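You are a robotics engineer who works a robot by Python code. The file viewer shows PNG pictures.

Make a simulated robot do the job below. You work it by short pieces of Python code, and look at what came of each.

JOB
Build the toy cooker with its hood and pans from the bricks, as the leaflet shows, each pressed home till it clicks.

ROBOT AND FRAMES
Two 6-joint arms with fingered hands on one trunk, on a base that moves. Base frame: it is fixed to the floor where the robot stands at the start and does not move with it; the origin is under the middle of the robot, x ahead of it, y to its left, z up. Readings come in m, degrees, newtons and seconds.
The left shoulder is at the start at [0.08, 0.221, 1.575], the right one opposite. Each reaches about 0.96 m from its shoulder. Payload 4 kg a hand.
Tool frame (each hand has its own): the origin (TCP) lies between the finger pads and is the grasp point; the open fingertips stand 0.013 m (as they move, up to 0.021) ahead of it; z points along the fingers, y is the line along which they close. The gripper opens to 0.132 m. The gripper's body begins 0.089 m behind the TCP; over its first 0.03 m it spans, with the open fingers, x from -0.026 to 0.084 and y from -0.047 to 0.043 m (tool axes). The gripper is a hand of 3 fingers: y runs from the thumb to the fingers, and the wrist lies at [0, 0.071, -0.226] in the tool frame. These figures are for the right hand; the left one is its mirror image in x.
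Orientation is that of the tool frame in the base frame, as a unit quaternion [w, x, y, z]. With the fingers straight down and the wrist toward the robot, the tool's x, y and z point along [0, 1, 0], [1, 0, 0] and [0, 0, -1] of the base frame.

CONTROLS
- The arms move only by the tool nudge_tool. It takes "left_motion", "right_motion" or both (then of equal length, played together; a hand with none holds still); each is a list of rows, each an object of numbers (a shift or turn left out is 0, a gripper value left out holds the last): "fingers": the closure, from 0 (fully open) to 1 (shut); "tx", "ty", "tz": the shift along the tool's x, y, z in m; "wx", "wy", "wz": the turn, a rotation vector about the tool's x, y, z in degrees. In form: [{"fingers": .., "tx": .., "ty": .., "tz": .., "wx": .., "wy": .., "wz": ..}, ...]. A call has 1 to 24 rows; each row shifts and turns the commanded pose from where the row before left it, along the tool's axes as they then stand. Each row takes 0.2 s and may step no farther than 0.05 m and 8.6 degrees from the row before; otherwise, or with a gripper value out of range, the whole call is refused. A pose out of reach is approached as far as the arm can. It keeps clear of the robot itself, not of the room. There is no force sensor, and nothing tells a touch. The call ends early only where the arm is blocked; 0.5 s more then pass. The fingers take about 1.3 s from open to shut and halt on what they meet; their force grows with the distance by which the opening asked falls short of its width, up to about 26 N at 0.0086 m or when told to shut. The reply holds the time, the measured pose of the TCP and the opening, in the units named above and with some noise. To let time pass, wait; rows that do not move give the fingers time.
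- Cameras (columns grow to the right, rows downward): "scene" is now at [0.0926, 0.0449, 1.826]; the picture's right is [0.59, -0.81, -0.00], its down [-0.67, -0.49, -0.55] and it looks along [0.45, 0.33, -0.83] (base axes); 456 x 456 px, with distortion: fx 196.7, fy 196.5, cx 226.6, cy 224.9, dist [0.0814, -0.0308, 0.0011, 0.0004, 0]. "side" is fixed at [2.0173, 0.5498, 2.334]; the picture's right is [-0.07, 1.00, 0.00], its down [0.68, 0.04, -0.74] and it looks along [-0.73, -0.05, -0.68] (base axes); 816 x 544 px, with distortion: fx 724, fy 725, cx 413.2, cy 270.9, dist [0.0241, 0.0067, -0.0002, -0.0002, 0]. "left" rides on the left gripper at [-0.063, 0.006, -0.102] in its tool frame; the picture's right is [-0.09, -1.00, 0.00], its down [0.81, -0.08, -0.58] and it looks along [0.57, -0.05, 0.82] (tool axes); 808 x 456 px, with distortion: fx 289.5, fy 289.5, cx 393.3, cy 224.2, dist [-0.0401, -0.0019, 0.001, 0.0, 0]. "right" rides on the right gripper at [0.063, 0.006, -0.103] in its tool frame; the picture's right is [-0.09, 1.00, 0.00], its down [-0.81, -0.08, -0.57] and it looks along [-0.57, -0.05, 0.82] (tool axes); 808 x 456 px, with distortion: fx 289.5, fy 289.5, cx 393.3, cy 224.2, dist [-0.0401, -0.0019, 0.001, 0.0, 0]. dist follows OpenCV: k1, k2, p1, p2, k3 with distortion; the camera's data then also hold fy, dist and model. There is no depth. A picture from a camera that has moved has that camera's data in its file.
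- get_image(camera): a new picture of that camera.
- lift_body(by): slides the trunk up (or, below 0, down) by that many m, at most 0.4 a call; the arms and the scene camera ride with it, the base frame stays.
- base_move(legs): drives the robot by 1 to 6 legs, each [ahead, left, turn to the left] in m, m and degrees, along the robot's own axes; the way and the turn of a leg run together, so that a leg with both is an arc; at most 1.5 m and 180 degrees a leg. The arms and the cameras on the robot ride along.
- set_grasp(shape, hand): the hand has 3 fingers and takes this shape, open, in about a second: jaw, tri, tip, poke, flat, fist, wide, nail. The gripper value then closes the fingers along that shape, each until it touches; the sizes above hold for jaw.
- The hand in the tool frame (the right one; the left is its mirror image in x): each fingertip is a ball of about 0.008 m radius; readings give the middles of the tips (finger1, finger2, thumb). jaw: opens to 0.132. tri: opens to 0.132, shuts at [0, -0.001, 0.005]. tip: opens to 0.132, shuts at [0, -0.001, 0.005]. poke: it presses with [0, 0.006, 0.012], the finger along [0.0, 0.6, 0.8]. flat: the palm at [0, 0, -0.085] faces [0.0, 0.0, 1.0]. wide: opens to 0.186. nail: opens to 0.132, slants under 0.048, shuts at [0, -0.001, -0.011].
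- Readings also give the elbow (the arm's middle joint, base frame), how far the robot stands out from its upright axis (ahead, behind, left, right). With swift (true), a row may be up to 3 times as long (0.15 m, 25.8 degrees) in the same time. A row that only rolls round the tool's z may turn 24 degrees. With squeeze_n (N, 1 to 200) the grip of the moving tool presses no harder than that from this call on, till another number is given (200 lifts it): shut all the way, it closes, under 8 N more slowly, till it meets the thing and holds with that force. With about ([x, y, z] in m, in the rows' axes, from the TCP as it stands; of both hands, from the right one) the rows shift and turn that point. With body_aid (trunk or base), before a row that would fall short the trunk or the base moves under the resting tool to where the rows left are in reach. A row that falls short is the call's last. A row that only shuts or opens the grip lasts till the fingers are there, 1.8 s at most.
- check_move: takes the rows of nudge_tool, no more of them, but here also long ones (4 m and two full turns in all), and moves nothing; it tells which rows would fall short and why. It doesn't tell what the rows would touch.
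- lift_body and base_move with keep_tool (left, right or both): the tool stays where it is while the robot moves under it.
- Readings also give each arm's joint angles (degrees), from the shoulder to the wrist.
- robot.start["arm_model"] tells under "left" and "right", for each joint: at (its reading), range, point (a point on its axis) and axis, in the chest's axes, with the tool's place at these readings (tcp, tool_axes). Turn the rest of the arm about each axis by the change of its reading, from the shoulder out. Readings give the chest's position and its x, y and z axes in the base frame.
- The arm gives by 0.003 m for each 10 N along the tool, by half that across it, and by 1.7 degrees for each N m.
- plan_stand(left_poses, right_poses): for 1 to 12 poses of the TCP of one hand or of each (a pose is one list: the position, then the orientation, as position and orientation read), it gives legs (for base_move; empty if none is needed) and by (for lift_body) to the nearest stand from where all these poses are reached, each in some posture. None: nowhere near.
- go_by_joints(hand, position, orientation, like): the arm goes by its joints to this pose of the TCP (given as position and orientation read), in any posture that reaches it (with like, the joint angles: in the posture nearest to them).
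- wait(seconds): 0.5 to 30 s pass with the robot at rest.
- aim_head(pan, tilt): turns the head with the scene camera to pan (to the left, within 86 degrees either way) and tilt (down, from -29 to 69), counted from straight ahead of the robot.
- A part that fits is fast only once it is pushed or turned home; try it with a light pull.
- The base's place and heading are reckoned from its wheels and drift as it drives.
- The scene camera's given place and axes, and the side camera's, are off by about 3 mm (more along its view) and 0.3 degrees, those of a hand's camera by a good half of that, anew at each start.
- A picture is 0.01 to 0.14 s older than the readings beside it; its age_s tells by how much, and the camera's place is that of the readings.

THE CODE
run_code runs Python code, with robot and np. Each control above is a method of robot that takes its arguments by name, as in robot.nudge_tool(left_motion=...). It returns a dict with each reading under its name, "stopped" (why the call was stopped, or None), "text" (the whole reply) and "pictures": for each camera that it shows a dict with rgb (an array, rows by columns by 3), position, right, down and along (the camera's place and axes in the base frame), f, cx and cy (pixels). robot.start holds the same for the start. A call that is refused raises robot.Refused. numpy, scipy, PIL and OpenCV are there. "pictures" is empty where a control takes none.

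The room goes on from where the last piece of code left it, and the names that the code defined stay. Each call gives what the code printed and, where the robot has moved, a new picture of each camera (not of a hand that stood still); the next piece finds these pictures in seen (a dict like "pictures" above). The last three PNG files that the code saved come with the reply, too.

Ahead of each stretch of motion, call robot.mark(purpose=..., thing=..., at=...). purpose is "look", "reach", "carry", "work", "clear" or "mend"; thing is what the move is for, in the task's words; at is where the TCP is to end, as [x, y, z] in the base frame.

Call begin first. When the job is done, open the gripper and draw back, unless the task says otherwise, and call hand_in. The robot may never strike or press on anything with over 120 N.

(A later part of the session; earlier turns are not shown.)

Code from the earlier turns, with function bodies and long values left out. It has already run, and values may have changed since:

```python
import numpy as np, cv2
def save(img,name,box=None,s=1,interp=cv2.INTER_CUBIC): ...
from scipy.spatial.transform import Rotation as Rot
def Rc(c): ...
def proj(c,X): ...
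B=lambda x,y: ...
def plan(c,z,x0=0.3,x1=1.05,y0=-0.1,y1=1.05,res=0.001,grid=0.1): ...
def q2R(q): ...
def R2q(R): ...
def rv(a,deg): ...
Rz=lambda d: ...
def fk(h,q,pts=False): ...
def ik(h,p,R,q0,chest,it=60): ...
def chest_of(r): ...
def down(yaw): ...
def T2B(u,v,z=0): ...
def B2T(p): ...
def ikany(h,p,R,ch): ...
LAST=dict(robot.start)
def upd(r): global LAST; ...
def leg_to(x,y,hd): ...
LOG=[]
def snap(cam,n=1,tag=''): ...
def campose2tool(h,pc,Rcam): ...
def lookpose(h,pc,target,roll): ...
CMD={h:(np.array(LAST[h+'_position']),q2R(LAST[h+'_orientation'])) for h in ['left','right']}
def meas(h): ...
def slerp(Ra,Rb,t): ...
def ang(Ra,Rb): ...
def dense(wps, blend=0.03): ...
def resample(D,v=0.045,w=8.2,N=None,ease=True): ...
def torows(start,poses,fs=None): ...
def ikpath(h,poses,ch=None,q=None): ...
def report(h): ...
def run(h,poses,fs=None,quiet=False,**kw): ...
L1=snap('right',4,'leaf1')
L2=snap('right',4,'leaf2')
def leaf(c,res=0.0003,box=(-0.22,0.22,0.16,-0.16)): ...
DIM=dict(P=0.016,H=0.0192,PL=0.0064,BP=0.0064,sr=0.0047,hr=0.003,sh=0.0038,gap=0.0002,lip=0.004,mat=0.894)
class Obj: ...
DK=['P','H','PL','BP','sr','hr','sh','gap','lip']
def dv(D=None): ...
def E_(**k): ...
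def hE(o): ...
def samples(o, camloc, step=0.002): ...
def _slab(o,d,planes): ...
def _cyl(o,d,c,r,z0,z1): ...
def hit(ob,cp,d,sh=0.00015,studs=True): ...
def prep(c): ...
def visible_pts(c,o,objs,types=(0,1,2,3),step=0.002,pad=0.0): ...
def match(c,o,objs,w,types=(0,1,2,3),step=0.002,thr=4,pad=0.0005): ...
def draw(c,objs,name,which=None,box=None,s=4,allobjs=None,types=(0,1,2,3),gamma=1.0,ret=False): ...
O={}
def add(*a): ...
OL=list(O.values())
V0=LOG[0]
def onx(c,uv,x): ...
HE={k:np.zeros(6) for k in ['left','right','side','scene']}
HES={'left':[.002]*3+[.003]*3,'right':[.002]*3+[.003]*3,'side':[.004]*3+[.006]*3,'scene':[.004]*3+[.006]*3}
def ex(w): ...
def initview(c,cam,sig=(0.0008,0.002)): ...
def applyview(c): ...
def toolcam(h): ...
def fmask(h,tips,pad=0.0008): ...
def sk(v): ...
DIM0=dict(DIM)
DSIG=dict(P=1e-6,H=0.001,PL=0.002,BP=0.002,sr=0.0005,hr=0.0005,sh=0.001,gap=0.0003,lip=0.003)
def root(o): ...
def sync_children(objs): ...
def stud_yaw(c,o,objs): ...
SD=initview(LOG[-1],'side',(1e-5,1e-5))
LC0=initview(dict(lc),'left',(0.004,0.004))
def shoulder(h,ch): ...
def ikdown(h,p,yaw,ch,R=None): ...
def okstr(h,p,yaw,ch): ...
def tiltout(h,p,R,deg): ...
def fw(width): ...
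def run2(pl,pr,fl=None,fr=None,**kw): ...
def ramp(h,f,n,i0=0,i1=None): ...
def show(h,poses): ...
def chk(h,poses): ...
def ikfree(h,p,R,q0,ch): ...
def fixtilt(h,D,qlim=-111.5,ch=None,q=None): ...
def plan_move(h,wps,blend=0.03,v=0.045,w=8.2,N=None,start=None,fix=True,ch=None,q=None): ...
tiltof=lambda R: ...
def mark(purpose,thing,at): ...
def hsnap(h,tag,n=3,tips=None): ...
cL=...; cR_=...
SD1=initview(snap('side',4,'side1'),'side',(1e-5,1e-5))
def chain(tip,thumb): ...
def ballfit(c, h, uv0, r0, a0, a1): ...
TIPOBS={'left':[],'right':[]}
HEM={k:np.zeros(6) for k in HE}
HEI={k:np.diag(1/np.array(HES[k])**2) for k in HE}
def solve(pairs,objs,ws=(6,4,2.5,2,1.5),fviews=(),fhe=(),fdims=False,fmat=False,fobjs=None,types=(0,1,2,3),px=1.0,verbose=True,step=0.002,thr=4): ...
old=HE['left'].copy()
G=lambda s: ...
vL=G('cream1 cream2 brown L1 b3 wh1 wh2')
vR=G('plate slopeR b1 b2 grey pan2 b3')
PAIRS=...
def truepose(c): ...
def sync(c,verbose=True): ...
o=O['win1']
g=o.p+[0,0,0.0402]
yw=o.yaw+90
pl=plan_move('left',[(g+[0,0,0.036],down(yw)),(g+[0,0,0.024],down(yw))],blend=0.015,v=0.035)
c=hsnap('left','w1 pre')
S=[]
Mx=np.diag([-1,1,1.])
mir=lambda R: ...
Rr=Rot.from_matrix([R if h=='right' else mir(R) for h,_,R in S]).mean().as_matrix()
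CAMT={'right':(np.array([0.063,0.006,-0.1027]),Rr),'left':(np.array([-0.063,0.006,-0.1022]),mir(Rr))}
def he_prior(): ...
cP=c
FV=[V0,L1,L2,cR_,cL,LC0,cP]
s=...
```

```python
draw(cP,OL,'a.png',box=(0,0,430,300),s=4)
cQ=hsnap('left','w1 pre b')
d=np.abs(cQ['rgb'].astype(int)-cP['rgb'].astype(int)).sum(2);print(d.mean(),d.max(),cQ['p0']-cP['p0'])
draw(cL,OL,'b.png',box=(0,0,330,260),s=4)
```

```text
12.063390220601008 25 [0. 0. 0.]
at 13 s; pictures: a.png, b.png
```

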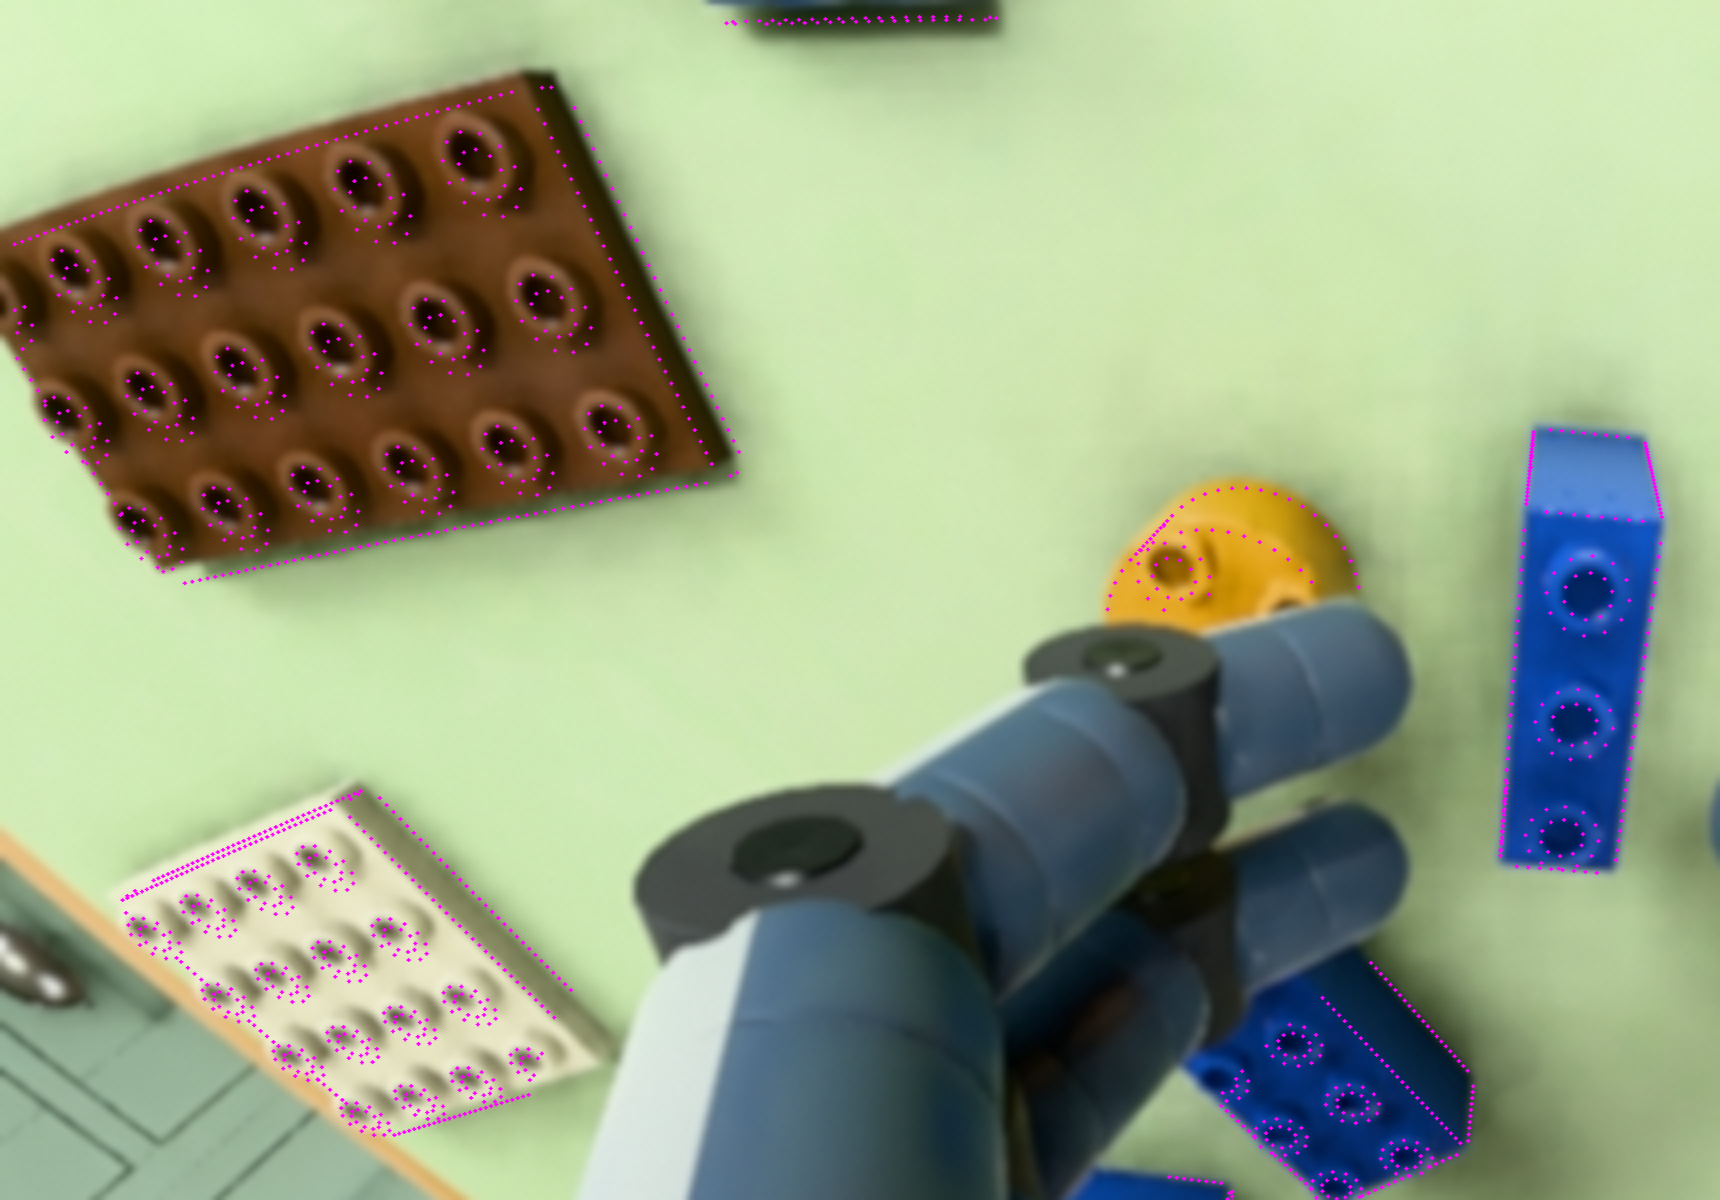

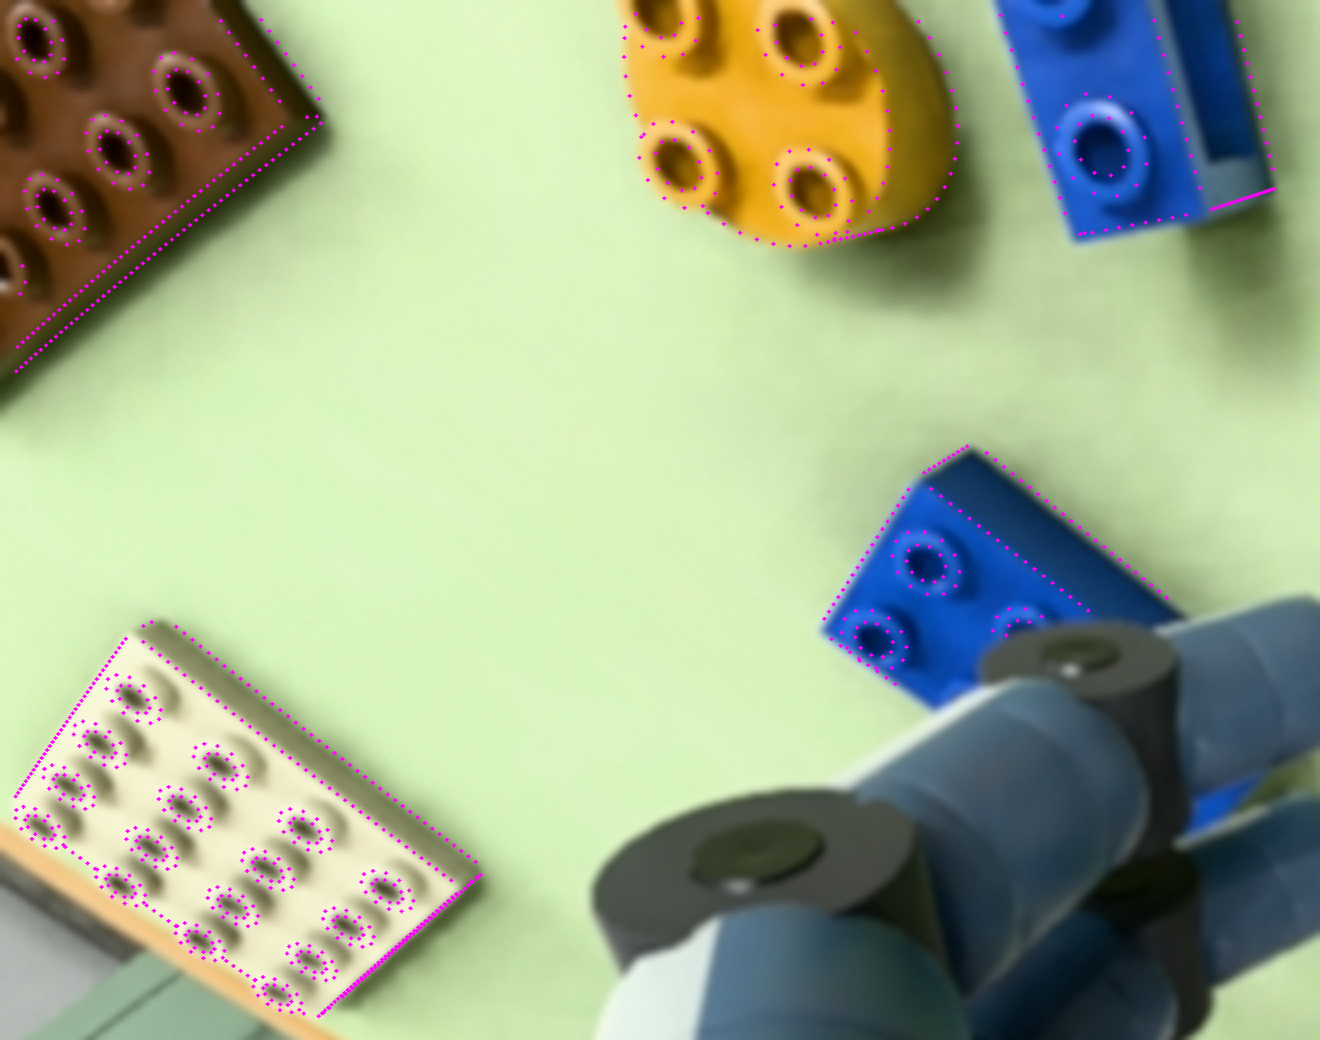

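```python
cP['dl'][:]=0
vp=G('yel L1 cream1 cream2 brown b22 pan3 wh2 b3')
solve([(cP,vp)],OL,ws=(9,7,5,4,3,2),fviews=[cP],fobjs={},types=(0,3),px=0.7)
solve([(cP,[O['win1']])],OL,ws=(5,3,2),fobjs={O['win1']:None},types=(0,3))
print(cP['dl']*1000)
s=solve(PAIRS,OL,ws=(2.5,2,1.5),fviews=FV,fhe=['right','left','side'],fmat=True,fobjs={o:None for o in OL},verbose=True)
print(DIM['mat'],s['m']*1000);print({k:(v*1000).round(1) for k,v in HE.items()});print([(c_['dl']*1000).round(1) for c_ in FV])
print(O['win1'].p,O['win1'].yaw);sync(cP);sync(cR_)
draw(cP,OL,'a.png',box=(0,0,530,456),s=3)
```

```text
w1 pre/yel:46/47 0.38 | w1 pre/L1:69/69 0.23 | w1 pre/cream1:164/165 0.26 | w1 pre/cream2:148/154 0.33 | w1 pre/brown:141/149 0.32 | w1 pre/b22:64/67 0.52 | w1 pre/pan3:64/66 0.73 | w1 pre/wh2:151/157 0.21 | w1 pre/b3:118/123 0.44 |
w1 pre/win1:115/115 0.23 |
[-0.1339  1.615   1.3442  0.4147  0.8884 -1.1368]
V0/wh1:240/254 0.20 | V0/b3:273/273 0.13 | V0/wh2:221/221 0.24 | V0/grey:166/169 0.19 | V0/b2:264/266 0.22 | V0/plate:1467/1515 0.33 | V0/pan1:140/148 0.34 | V0/pan2:108/114 0.32 | V0/b1:255/258 0.27 | V0/slopeR:148/150 0.18 | leaf1/cream1:207/207 0.26 | leaf1/pan3:124/124 0.31 | leaf1/wh2:315/315 0.23 | leaf1/b4:267/273 0.18 | leaf1/b3:83/83 0.29 | leaf1/red:66/69 0.22 | leaf1/grey:134/135 0.24 | leaf2/pan3:141/154 0.35 | leaf2/b4:271/273 0.22 | leaf2/red:166/168 0.25 | park/plate:1596/1632 0.29 | park/slopeR:160/163 0.12 | park/b1:251/255 0.30 | park/b2:239/251 0.35 | park/grey:162/164 0.33 | park/pan2:140/150 0.40 | park/b3:41/42 0.22 | w1 hover/cream1:485/523 0.38 | w1 hover/cream2:496/530 0.49 | w1 hover/brown:170/177 0.29 | w1 hover/L1:114/116 0.38 | w1 hover/b3:250/263 0.42 | w1 hover/wh1:277/312 0.33 | w1 hover/wh2:270/329 0.42 | w1 hover/yel:120/124 0.22 | w1 hover/win1:84/84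 0.27 | l0/cream2:425/535 0.27 | l0/win2:191/196 0.19 | l0/L1:196/219 0.38 | l0/L2:23/24 0.39 | l0/b22:173/180 0.26 | l0/brown:397/408 0.56 | l0/cream1:83/115 0.23 | side/cream2:534/535 0.30 | side/win2:202/211 0.30 | side/L1:320/333 0.25 | side/L2:323/336 0.27 | side/b22:194/200 0.25 | side/yel:149/149 0.36 | side/brown:593/608 0.27 | side/slopeL:173/175 0.18 | side/wh1:342/342 0.25 | side/b3:260/273 0.19 | side/wh2:325/329 0.29 | side/grey:170/170 0.35 | side/b2:246/268 0.25 | side/plate:1673/1691 0.34 | side/b1:232/270 0.28 | side/slopeR:161/170 0.33 | side1/win1:192/207 0.26 | w1 pre/yel:66/70 0.36 | w1 pre/L1:179/185 0.37 | w1 pre/cream1:501/517 0.40 | w1 pre/cream2:443/502 0.47 | w1 pre/brown:514/525 0.27 | w1 pre/win1:178/184 0.20 | w1 pre/b22:105/111 0.46 | w1 pre/pan3:143/154 0.66 | w1 pre/wh2:307/333 0.36 | w1 pre/b3:226/255 0.47 |
0.8913321708158801 [0.5409]
{'left': array([ 0.5,  0.5,  0.9, -0.4,  5.5,  1.2]), 'right': array([ 0.9,  0.1, -1.4, -0.7,  4.1,  0.8]), 'side': array([-0.8, -0.7,  1.4, -3.1,  1.5,  0.9]), 'scene': array([0., 0., 0., 0., 0., 0.])}
[array([-0.3, -0.6, -0.3, -0.4,  0.2,  0.3]), array([ 0.3,  0.2,  0.9, -0.5,  1.8,  0.3]), array([-0.2,  0.4, -0.8, -0.3, -0.6, -0.4]), array([0.1, 0.3, 0.1, 0.6, 0.2, 0.2]), array([ 0.1, -1.1, -0.5, -0.2,  1.3,  0. ]), array([ 0.2, -0.8, -2. , -0.8, -0.9,  2.3]), array([-0.3,  1.1,  0.5,  0.3,  1.2, -0. ])]
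[0.6983 0.7193 0.8913] 74.02262173779168
true-cmd mm [-0.41 -0.66 -0.55] deg [-0.02  0.05  0.09] | true-meas [-0.34  0.09  0.36]
true-cmd mm [0.04 0.09 0.03] deg [ 0.   -0.   -0.01] | true-meas [-0.03  0.15 -0.84]
at 13 s; pictures: a.png
```

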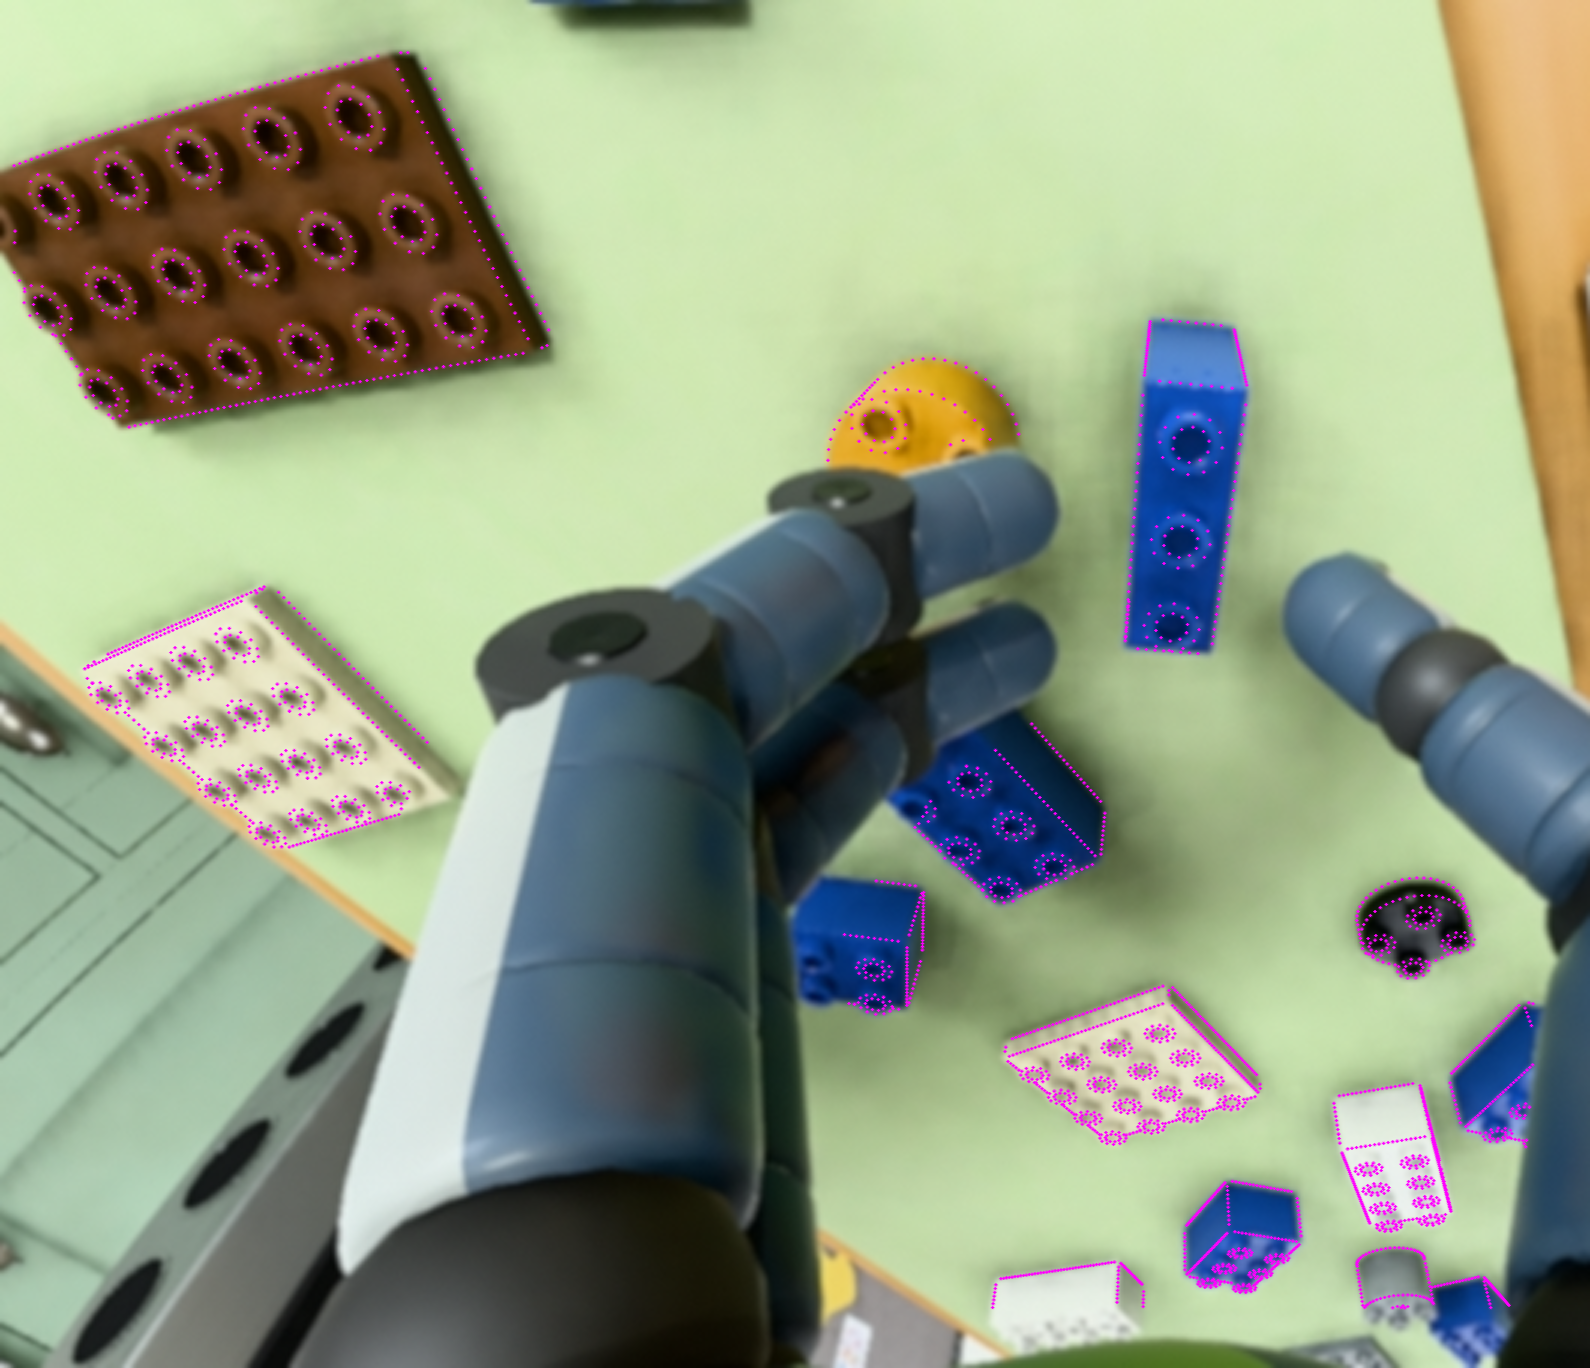

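```python
def line(h,p,R=None,n=2,ease=True):
    p0,R0_=CMD[h];R=R0_ if R is None else R
    ts=np.arange(1,n+1)/n
    if ease and n>1: ts=1-(1-ts)**1.5
    return [(p0+(np.array(p)-p0)*t,slerp(R0_,R,t)) for t in ts]
def grip(h,f,**kw): return run(h,[CMD[h]],[f],**kw)
o=O['win1'];g=o.p+[0,0,0.0402];yw=o.yaw+90
mark('reach','first window brick',g)
pl=line('left',g,down(yw),3)
run('left',pl+[pl[-1]],[None]*3+[1.0])
print(LAST['left_fingertips'])
c=hsnap('left','w1 grasp');cG=c
def locate(c,statics,ws1=(7,5,3,2),ws2=(2,1.5),verbose=False):
    solve([(c,statics)],OL,ws=ws1,fviews=[c],fobjs={},types=(0,3),px=0.7,verbose=False)
    solve([(c,statics)],OL,ws=ws2,fviews=[c],fobjs={},verbose=verbose)
locate(c,G('yel L1 cream1 cream2 brown b22 pan3 wh2 b3 slopeL'),verbose=True);sync(c)
p0,R0w=o.p.copy(),o.R.copy()
sp=(p0,R0w,[.002,.002,.0005,.05,.03,.05],o.R)
solve([(c,[o])],OL,ws=(5,3,2),fobjs={o:sp},types=(0,3));solve([(c,[o])],OL,ws=(2,1.5),fobjs={o:sp})
def intool(o,h):
    p,R=CMD[h];return R.T@(o.p-p),R.T@o.R
print((o.p-p0)*1000,np.degrees(Rot.from_matrix(R0w.T@o.R).as_rotvec()),intool(o,'left'))
draw(c,OL,'a.png',box=(230,60,560,300),s=4)
```

```text
left t=15.1 pos [0.6986 0.718  0.9337] err mm [ 0.3 -1.3  2.2] rot err [0.09 0.07 0.13] grip 0.001 q [17.7, 27.7, 0.0, 51.6, 34.4, -54.2, 120.1] chest z 1.5747 stopped None
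[[-0.0117, 0.0084, 0.007], [0.012, 0.0087, 0.0059], [0.0005, -0.0104, 0.0039]]
w1 grasp/yel:56/58 0.51 | w1 grasp/L1:152/157 0.42 | w1 grasp/cream1:491/514 0.37 | w1 grasp/cream2:448/509 0.43 | w1 grasp/brown:382/386 0.26 | w1 grasp/b22:34/34 0.20 | w1 grasp/pan3:138/150 0.75 | w1 grasp/wh2:291/333 0.40 | w1 grasp/b3:73/74 0.26 |
true-cmd mm [ 0.78 -0.83  1.94] deg [0.18 0.03 0.02] | true-meas [ 0.46  0.48 -0.23]
w1 grasp/win1:64/81 0.37 |
w1 grasp/win1:96/123 0.55 |
[ 1.0476 -0.7287 -0.0194] [ 0.9743 -0.5051 -0.0845] (array([-0.    , -0.0003,  0.0422]), array([[-1.    , -0.0019,  0.006 ],
       [-0.002 ,  0.9999, -0.0157],
       [-0.006 , -0.0157, -0.9999]]))
at 15 s; pictures: scene, left, side, a.png
```

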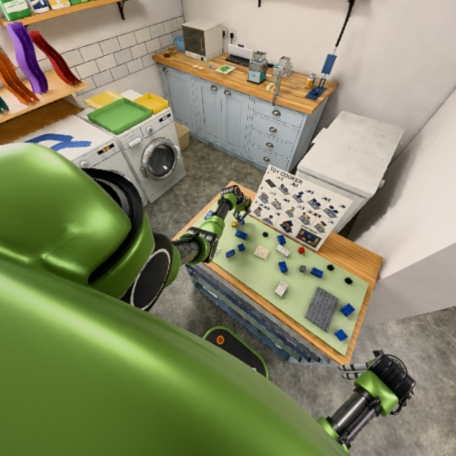

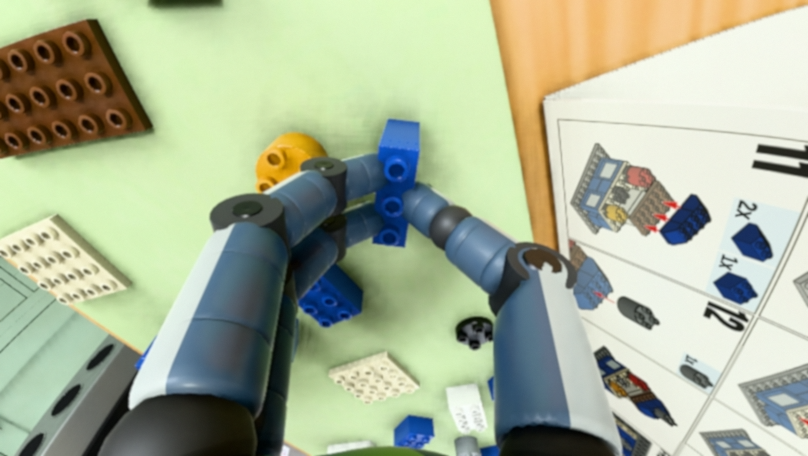

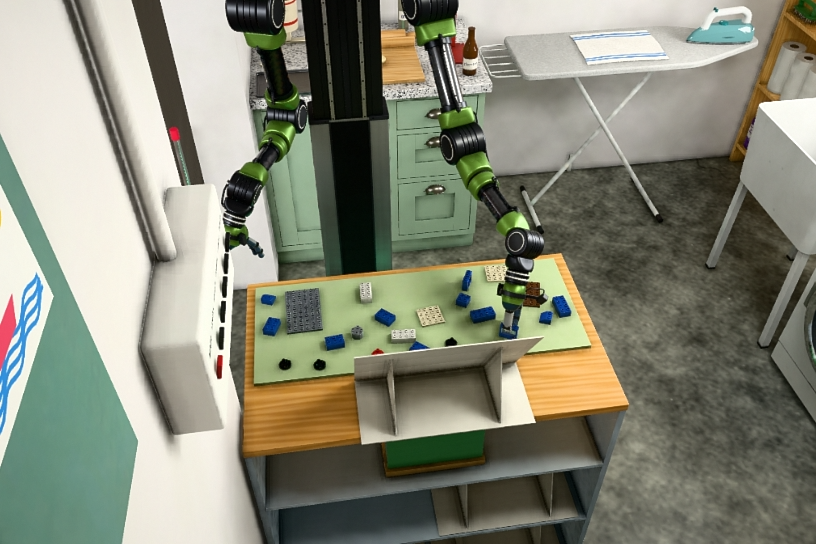

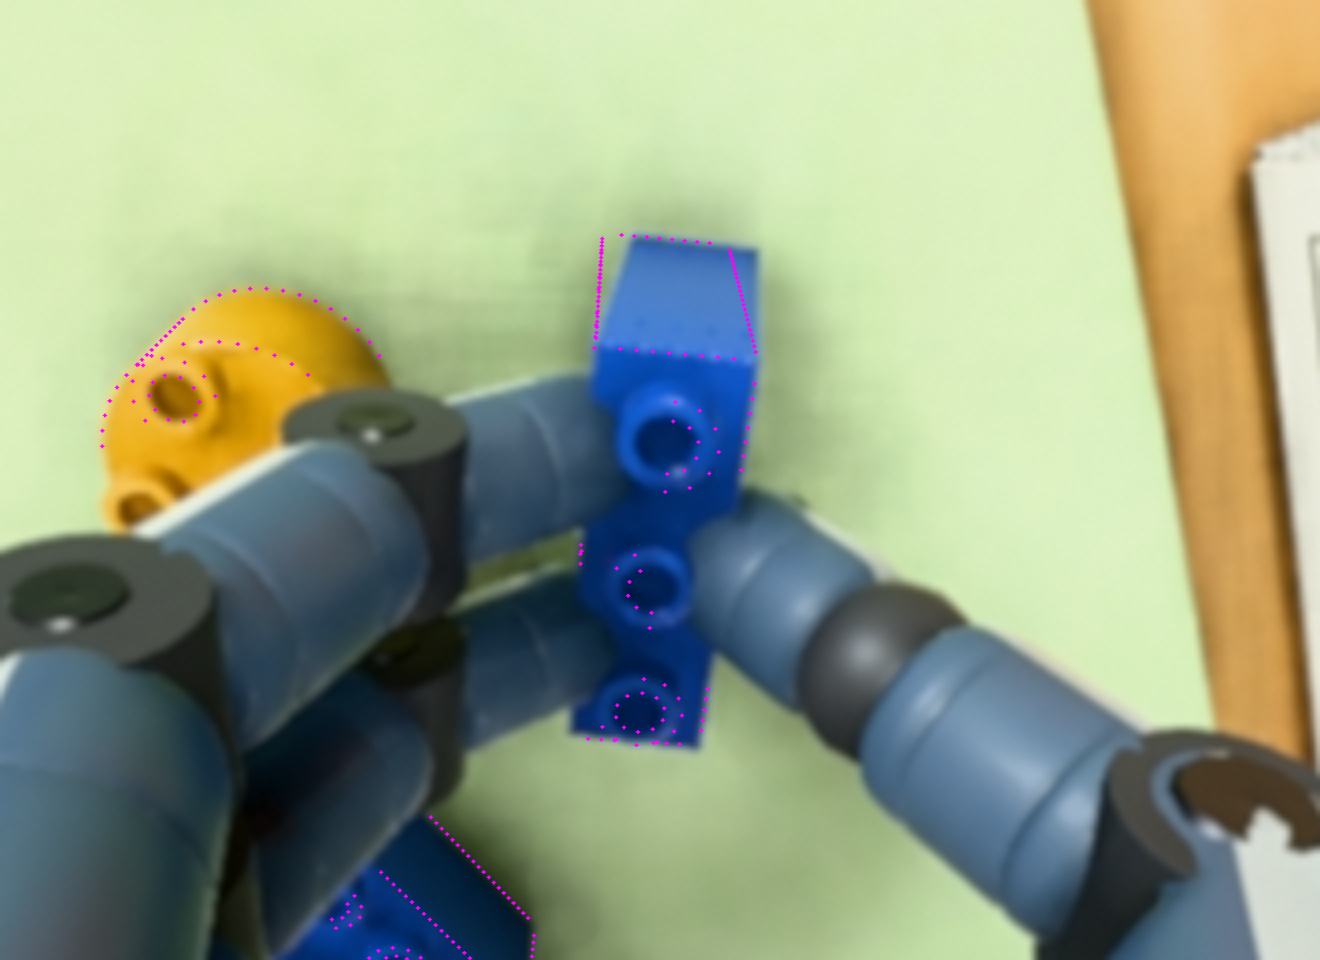

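```python
o.R=o.R@rv([1,0,0],-5);top=p0+np.array([0,0,0.0384]);o.p=top-o.R[:,2]*0.0384
sp=(o.p.copy(),o.R.copy(),[.003,.003,.002,.1,.03,.05],o.R)
solve([(c,[o])],OL,ws=(8,5,3,2),fobjs={o:sp},types=(0,3));s=solve([(c,[o])],OL,ws=(2,1.5),fobjs={o:sp})
print((o.p-p0)*1000,np.degrees(Rot.from_matrix(R0w.T@o.R).as_rotvec()),intool(o,'left'),s)
im1=draw(c,OL,'a.png',box=(320,100,480,270),s=6,ret=True);im2=cv2.resize(c['rgb'][100:270,320:480],None,fx=6,fy=6,interpolation=cv2.INTER_LANCZOS4)
save(np.concatenate([im1,im2],1),'a.png')
SD2=initview(snap('side',6,'side2'),'side',(1e-5,1e-5))
im1=draw(SD2,OL,'b.png',box=(485,295,535,345),s=16,ret=True,types=(0,3));im2=cv2.resize(SD2['rgb'][295:345,485:535],None,fx=16,fy=16,interpolation=cv2.INTER_LANCZOS4)
save(np.concatenate([im1,im2],1),'b.png')
```

```text
w1 grasp/win1:75/75 0.08 |
w1 grasp/win1:111/114 0.10 |
[ 4.564  -1.8349 -0.1654] [-4.5862 -0.6363 -0.0237] (array([ 0.    , -0.004 ,  0.0423]), array([[-1.    , -0.001 ,  0.0082],
       [-0.0004,  0.9967,  0.0813],
       [-0.0083,  0.0813, -0.9967]])) {('o', 'win1'): array([0.0002, 0.0003, 0.0004, 0.0066, 0.0058, 0.0049])}
at 15 s; pictures: a.png, b.png
```

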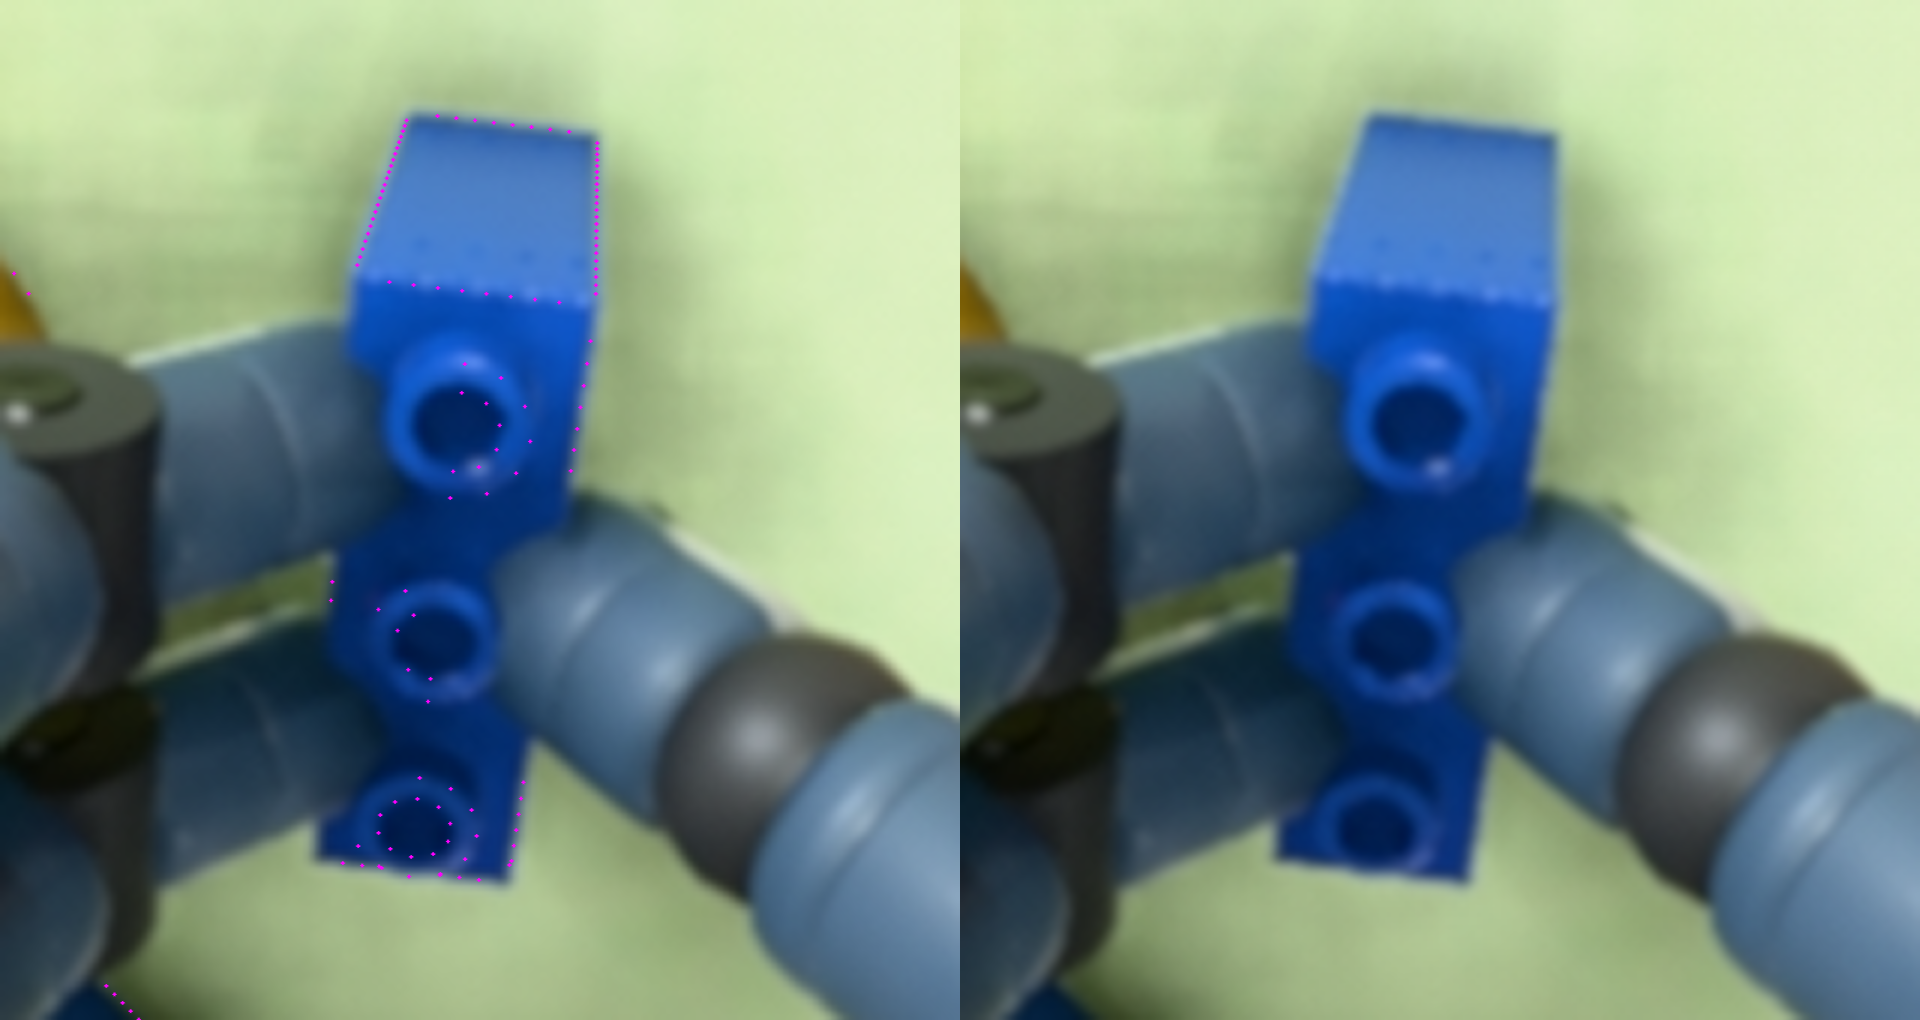

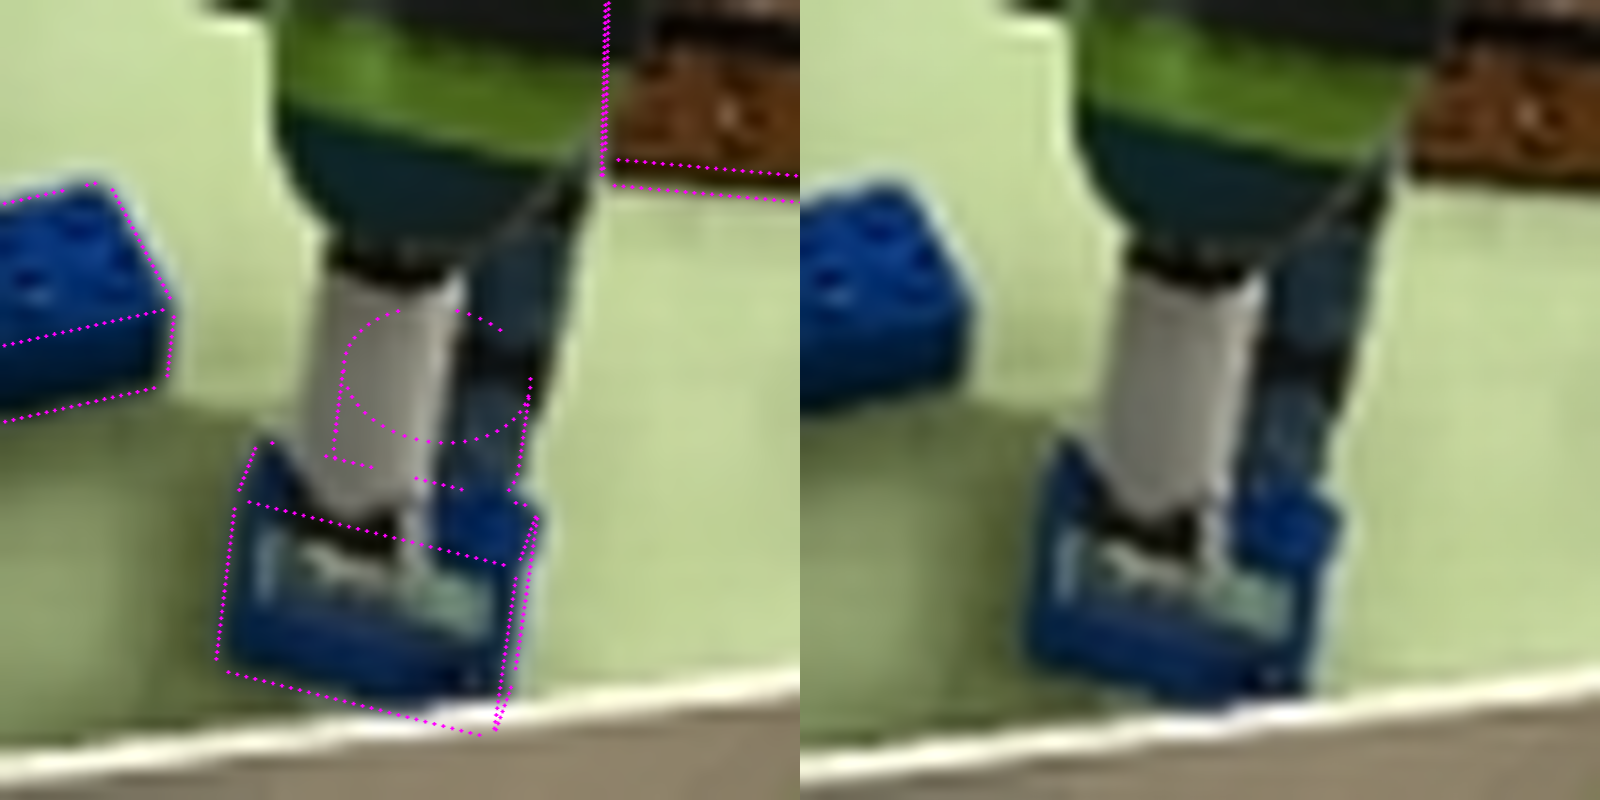

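```python
mark('mend','first window brick: ease the too hard grip',CMD['left'][0])
r=run('left',[CMD['left']]*3,[1.0]*3,squeeze_n=8)
print(LAST['left_fingertips']);print(r['text'])
c=hsnap('left','w1 eased')
locate(c,G('yel L1 cream1 cream2 brown b22 pan3 wh2 b3 slopeL'))
def fitheld(c,o,sig=[.003,.003,.002,.1,.05,.05],ws1=(8,5,3,2),verbose=True):
    sp=(o.p.copy(),o.R.copy(),sig,o.R.copy())
    solve([(c,[o])],OL,ws=ws1,fobjs={o:sp},types=(0,3),verbose=False);return solve([(c,[o])],OL,ws=(2,1.5),fobjs={o:sp},verbose=verbose)
fitheld(c,o);print(truepose(c)[0]-CMD['left'][0])
print((o.p-p0)*1000,np.degrees(Rot.from_matrix(R0w.T@o.R).as_rotvec()))
draw(c,OL,'a.png',box=(280,100,520,270),s=6)
```

```text
left t=16.3 pos [0.6992 0.7187 0.9323] err mm [ 0.1  0.2 -1.2] rot err [-0.09  0.04  0.11] grip 0.0022 q [17.8, 27.8, 0.0, 51.2, 34.5, -54.0, 119.9] chest z 1.5748 stopped None
[[-0.0121, 0.0106, 0.0061], [0.0119, 0.0094, 0.0058], [0.0, -0.0116, 0.0053]]
clock: 16.3
left_position: [0.6992, 0.7187, 0.9323]
left_orientation: [0.0, -0.603, 0.798, 0.001]
left_grip_width: 0.0022
left_shape: jaw
left_fingertips: [[-0.0121, 0.0106, 0.0061], [0.0119, 0.0094, 0.0058], [0.0, -0.0116, 0.0053]]
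left_joint angles: [17.8, 27.8, 0.0, 51.2, 34.5, -54.0, 119.9]
left_elbow: [0.3437, 0.5729, 1.2613]
right_position: [0.5528, -0.031, 0.9644]
right_orientation: [0.002, -0.499, 0.867, 0.002]
right_grip_width: 0.132
right_shape: jaw
right_fingertips: [[0.0128, 0.0733, 0.0058], [-0.0116, 0.0736, 0.0046], [0.0004, -0.0744, 0.0033]]
right_joint angles: [20.6, -21.9, 0.0, 114.5, -16.3, -55.6, -153.6]
right_elbow: [0.1521, 0.0557, 1.2142]
left joints allow a turn about the tool's z of: [40.0, -30.0]
trunk travel left (down, up): [-0.828, 0.012]
robot x, y, heading: [0.1301, 0.2424, 11.8]
stands out: [0.712, 0.29, 0.449, 0.42]
chest position: [0.1317, 0.2398, 1.5748]
chest axes: [[0.9784, 0.2068, -0.0019], [-0.2068, 0.9784, -0.0003], [0.0018, 0.0007, 1.0]]
head pan, tilt: [36.2, 56.2]
w1 eased/win1:122/123 0.13 |
[-0.      0.0007 -0.0013]
[ 3.7474 -1.1348 -0.2554] [-4.29   -0.4794  0.1723]
at 16 s; pictures: scene, side, a.png
```

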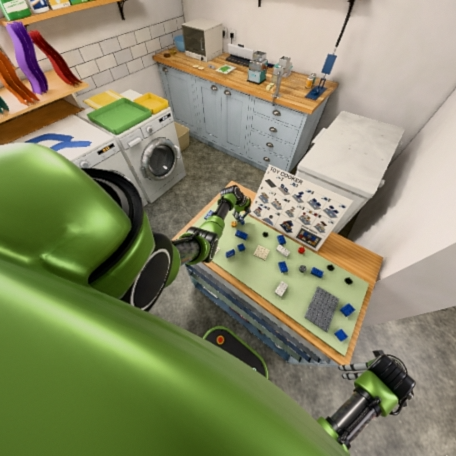

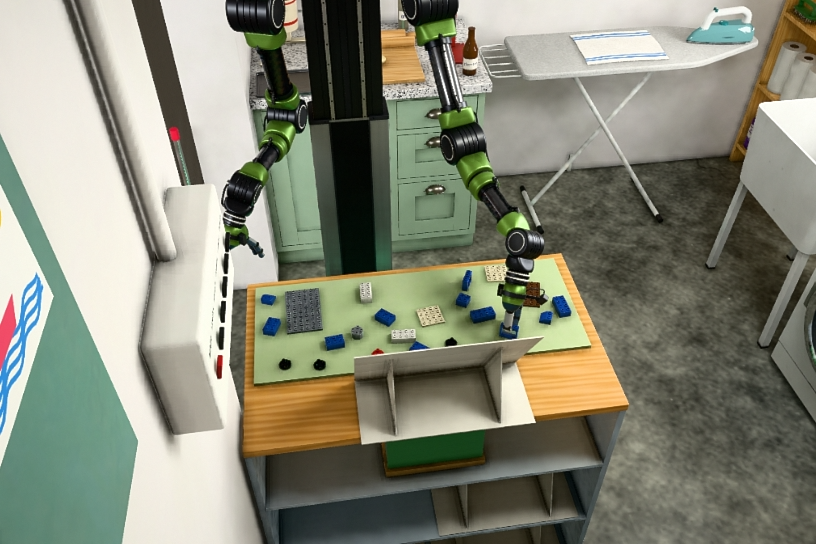

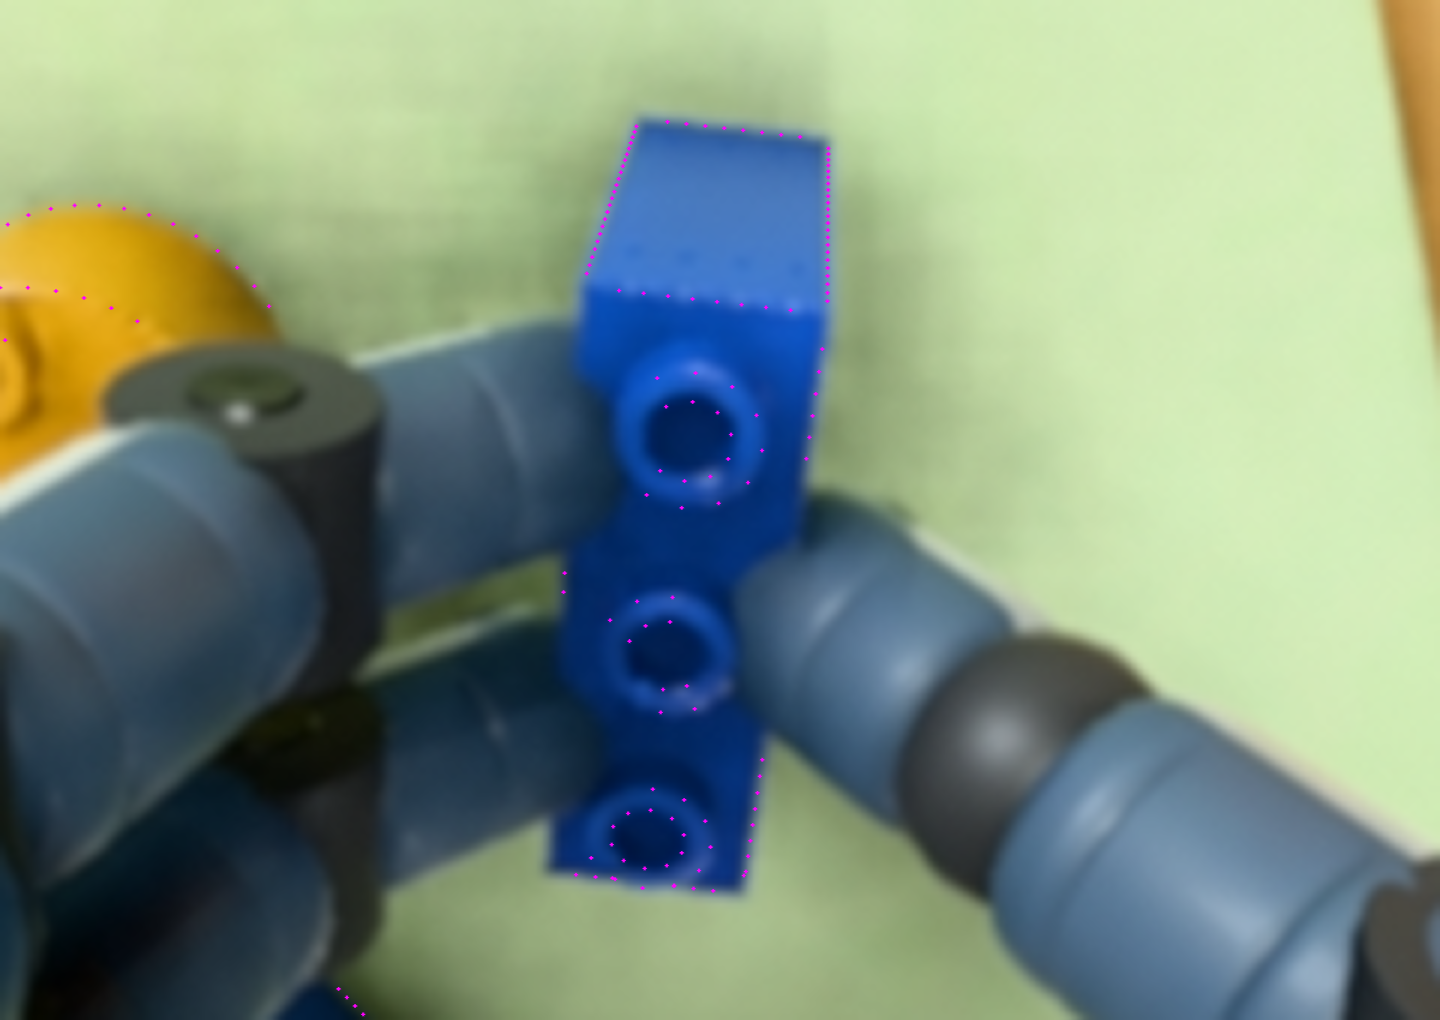

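```python
sync(c);HELD={'left':None,'right':None}
def attach(h,o): HELD[h]=(o,)+intool(o,h)
def predict(h,pose=None):
    o,lp,lR=HELD[h];p,R=pose or CMD[h];o.p=p+R@lp;o.R=R@lR
def rel(h):
    o,lp,lR=HELD[h];a=np.degrees(np.arctan2(lR[1,0],lR[0,0]));print(o.name,'in tool mm',(lp*1000).round(2),'z-axis tilt',np.degrees(lR[:2,2]).round(2),'yaw %.2f'%a)
attach('left',o);rel('left')
mark('carry','first window brick',CMD['left'][0]+[0,0,0.025])
run('left',line('left',CMD['left'][0]+[0,0,0.025],n=3),[1.0]*3,squeeze_n=14)
print(LAST['left_fingertips'])
c=hsnap('left','w1 lifted');locate(c,G('yel L1 cream1 cream2 brown b22 pan3 wh2 b3 slopeL'));sync(c)
predict('left');fitheld(c,o);attach('left',o);rel('left')
draw(c,OL,'a.png',box=(280,60,520,270),s=5)
```

```text
true-cmd mm [-0.04  0.74 -1.3 ] deg [-0.07  0.04  0.02] | true-meas [-0.18  0.52 -0.13]
win1 in tool mm [ 0.24 -3.25 41.09] z-axis tilt [0.4  4.38] yaw 179.85
left t=17.6 pos [0.6996 0.72   0.956 ] err mm [ 0.6  0.8 -1.2] rot err [-0.01  0.    0.09] grip 0.0017 q [17.8, 26.6, 0.0, 57.4, 32.7, -58.1, 123.2] chest z 1.5748 stopped None
[[-0.0121, 0.009, 0.0057], [0.0113, 0.0092, 0.0062], [-0.0001, -0.0109, 0.0037]]
true-cmd mm [ 0.59  0.95 -0.77] deg [-0.01 -0.04  0.03] | true-meas [0.01 0.17 0.39]
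w1 lifted/win1:116/118 0.10 |
win1 in tool mm [ 0.23 -3.54 41.09] z-axis tilt [0.46 4.84] yaw 179.93
at 18 s; pictures: scene, left, side, a.png
```

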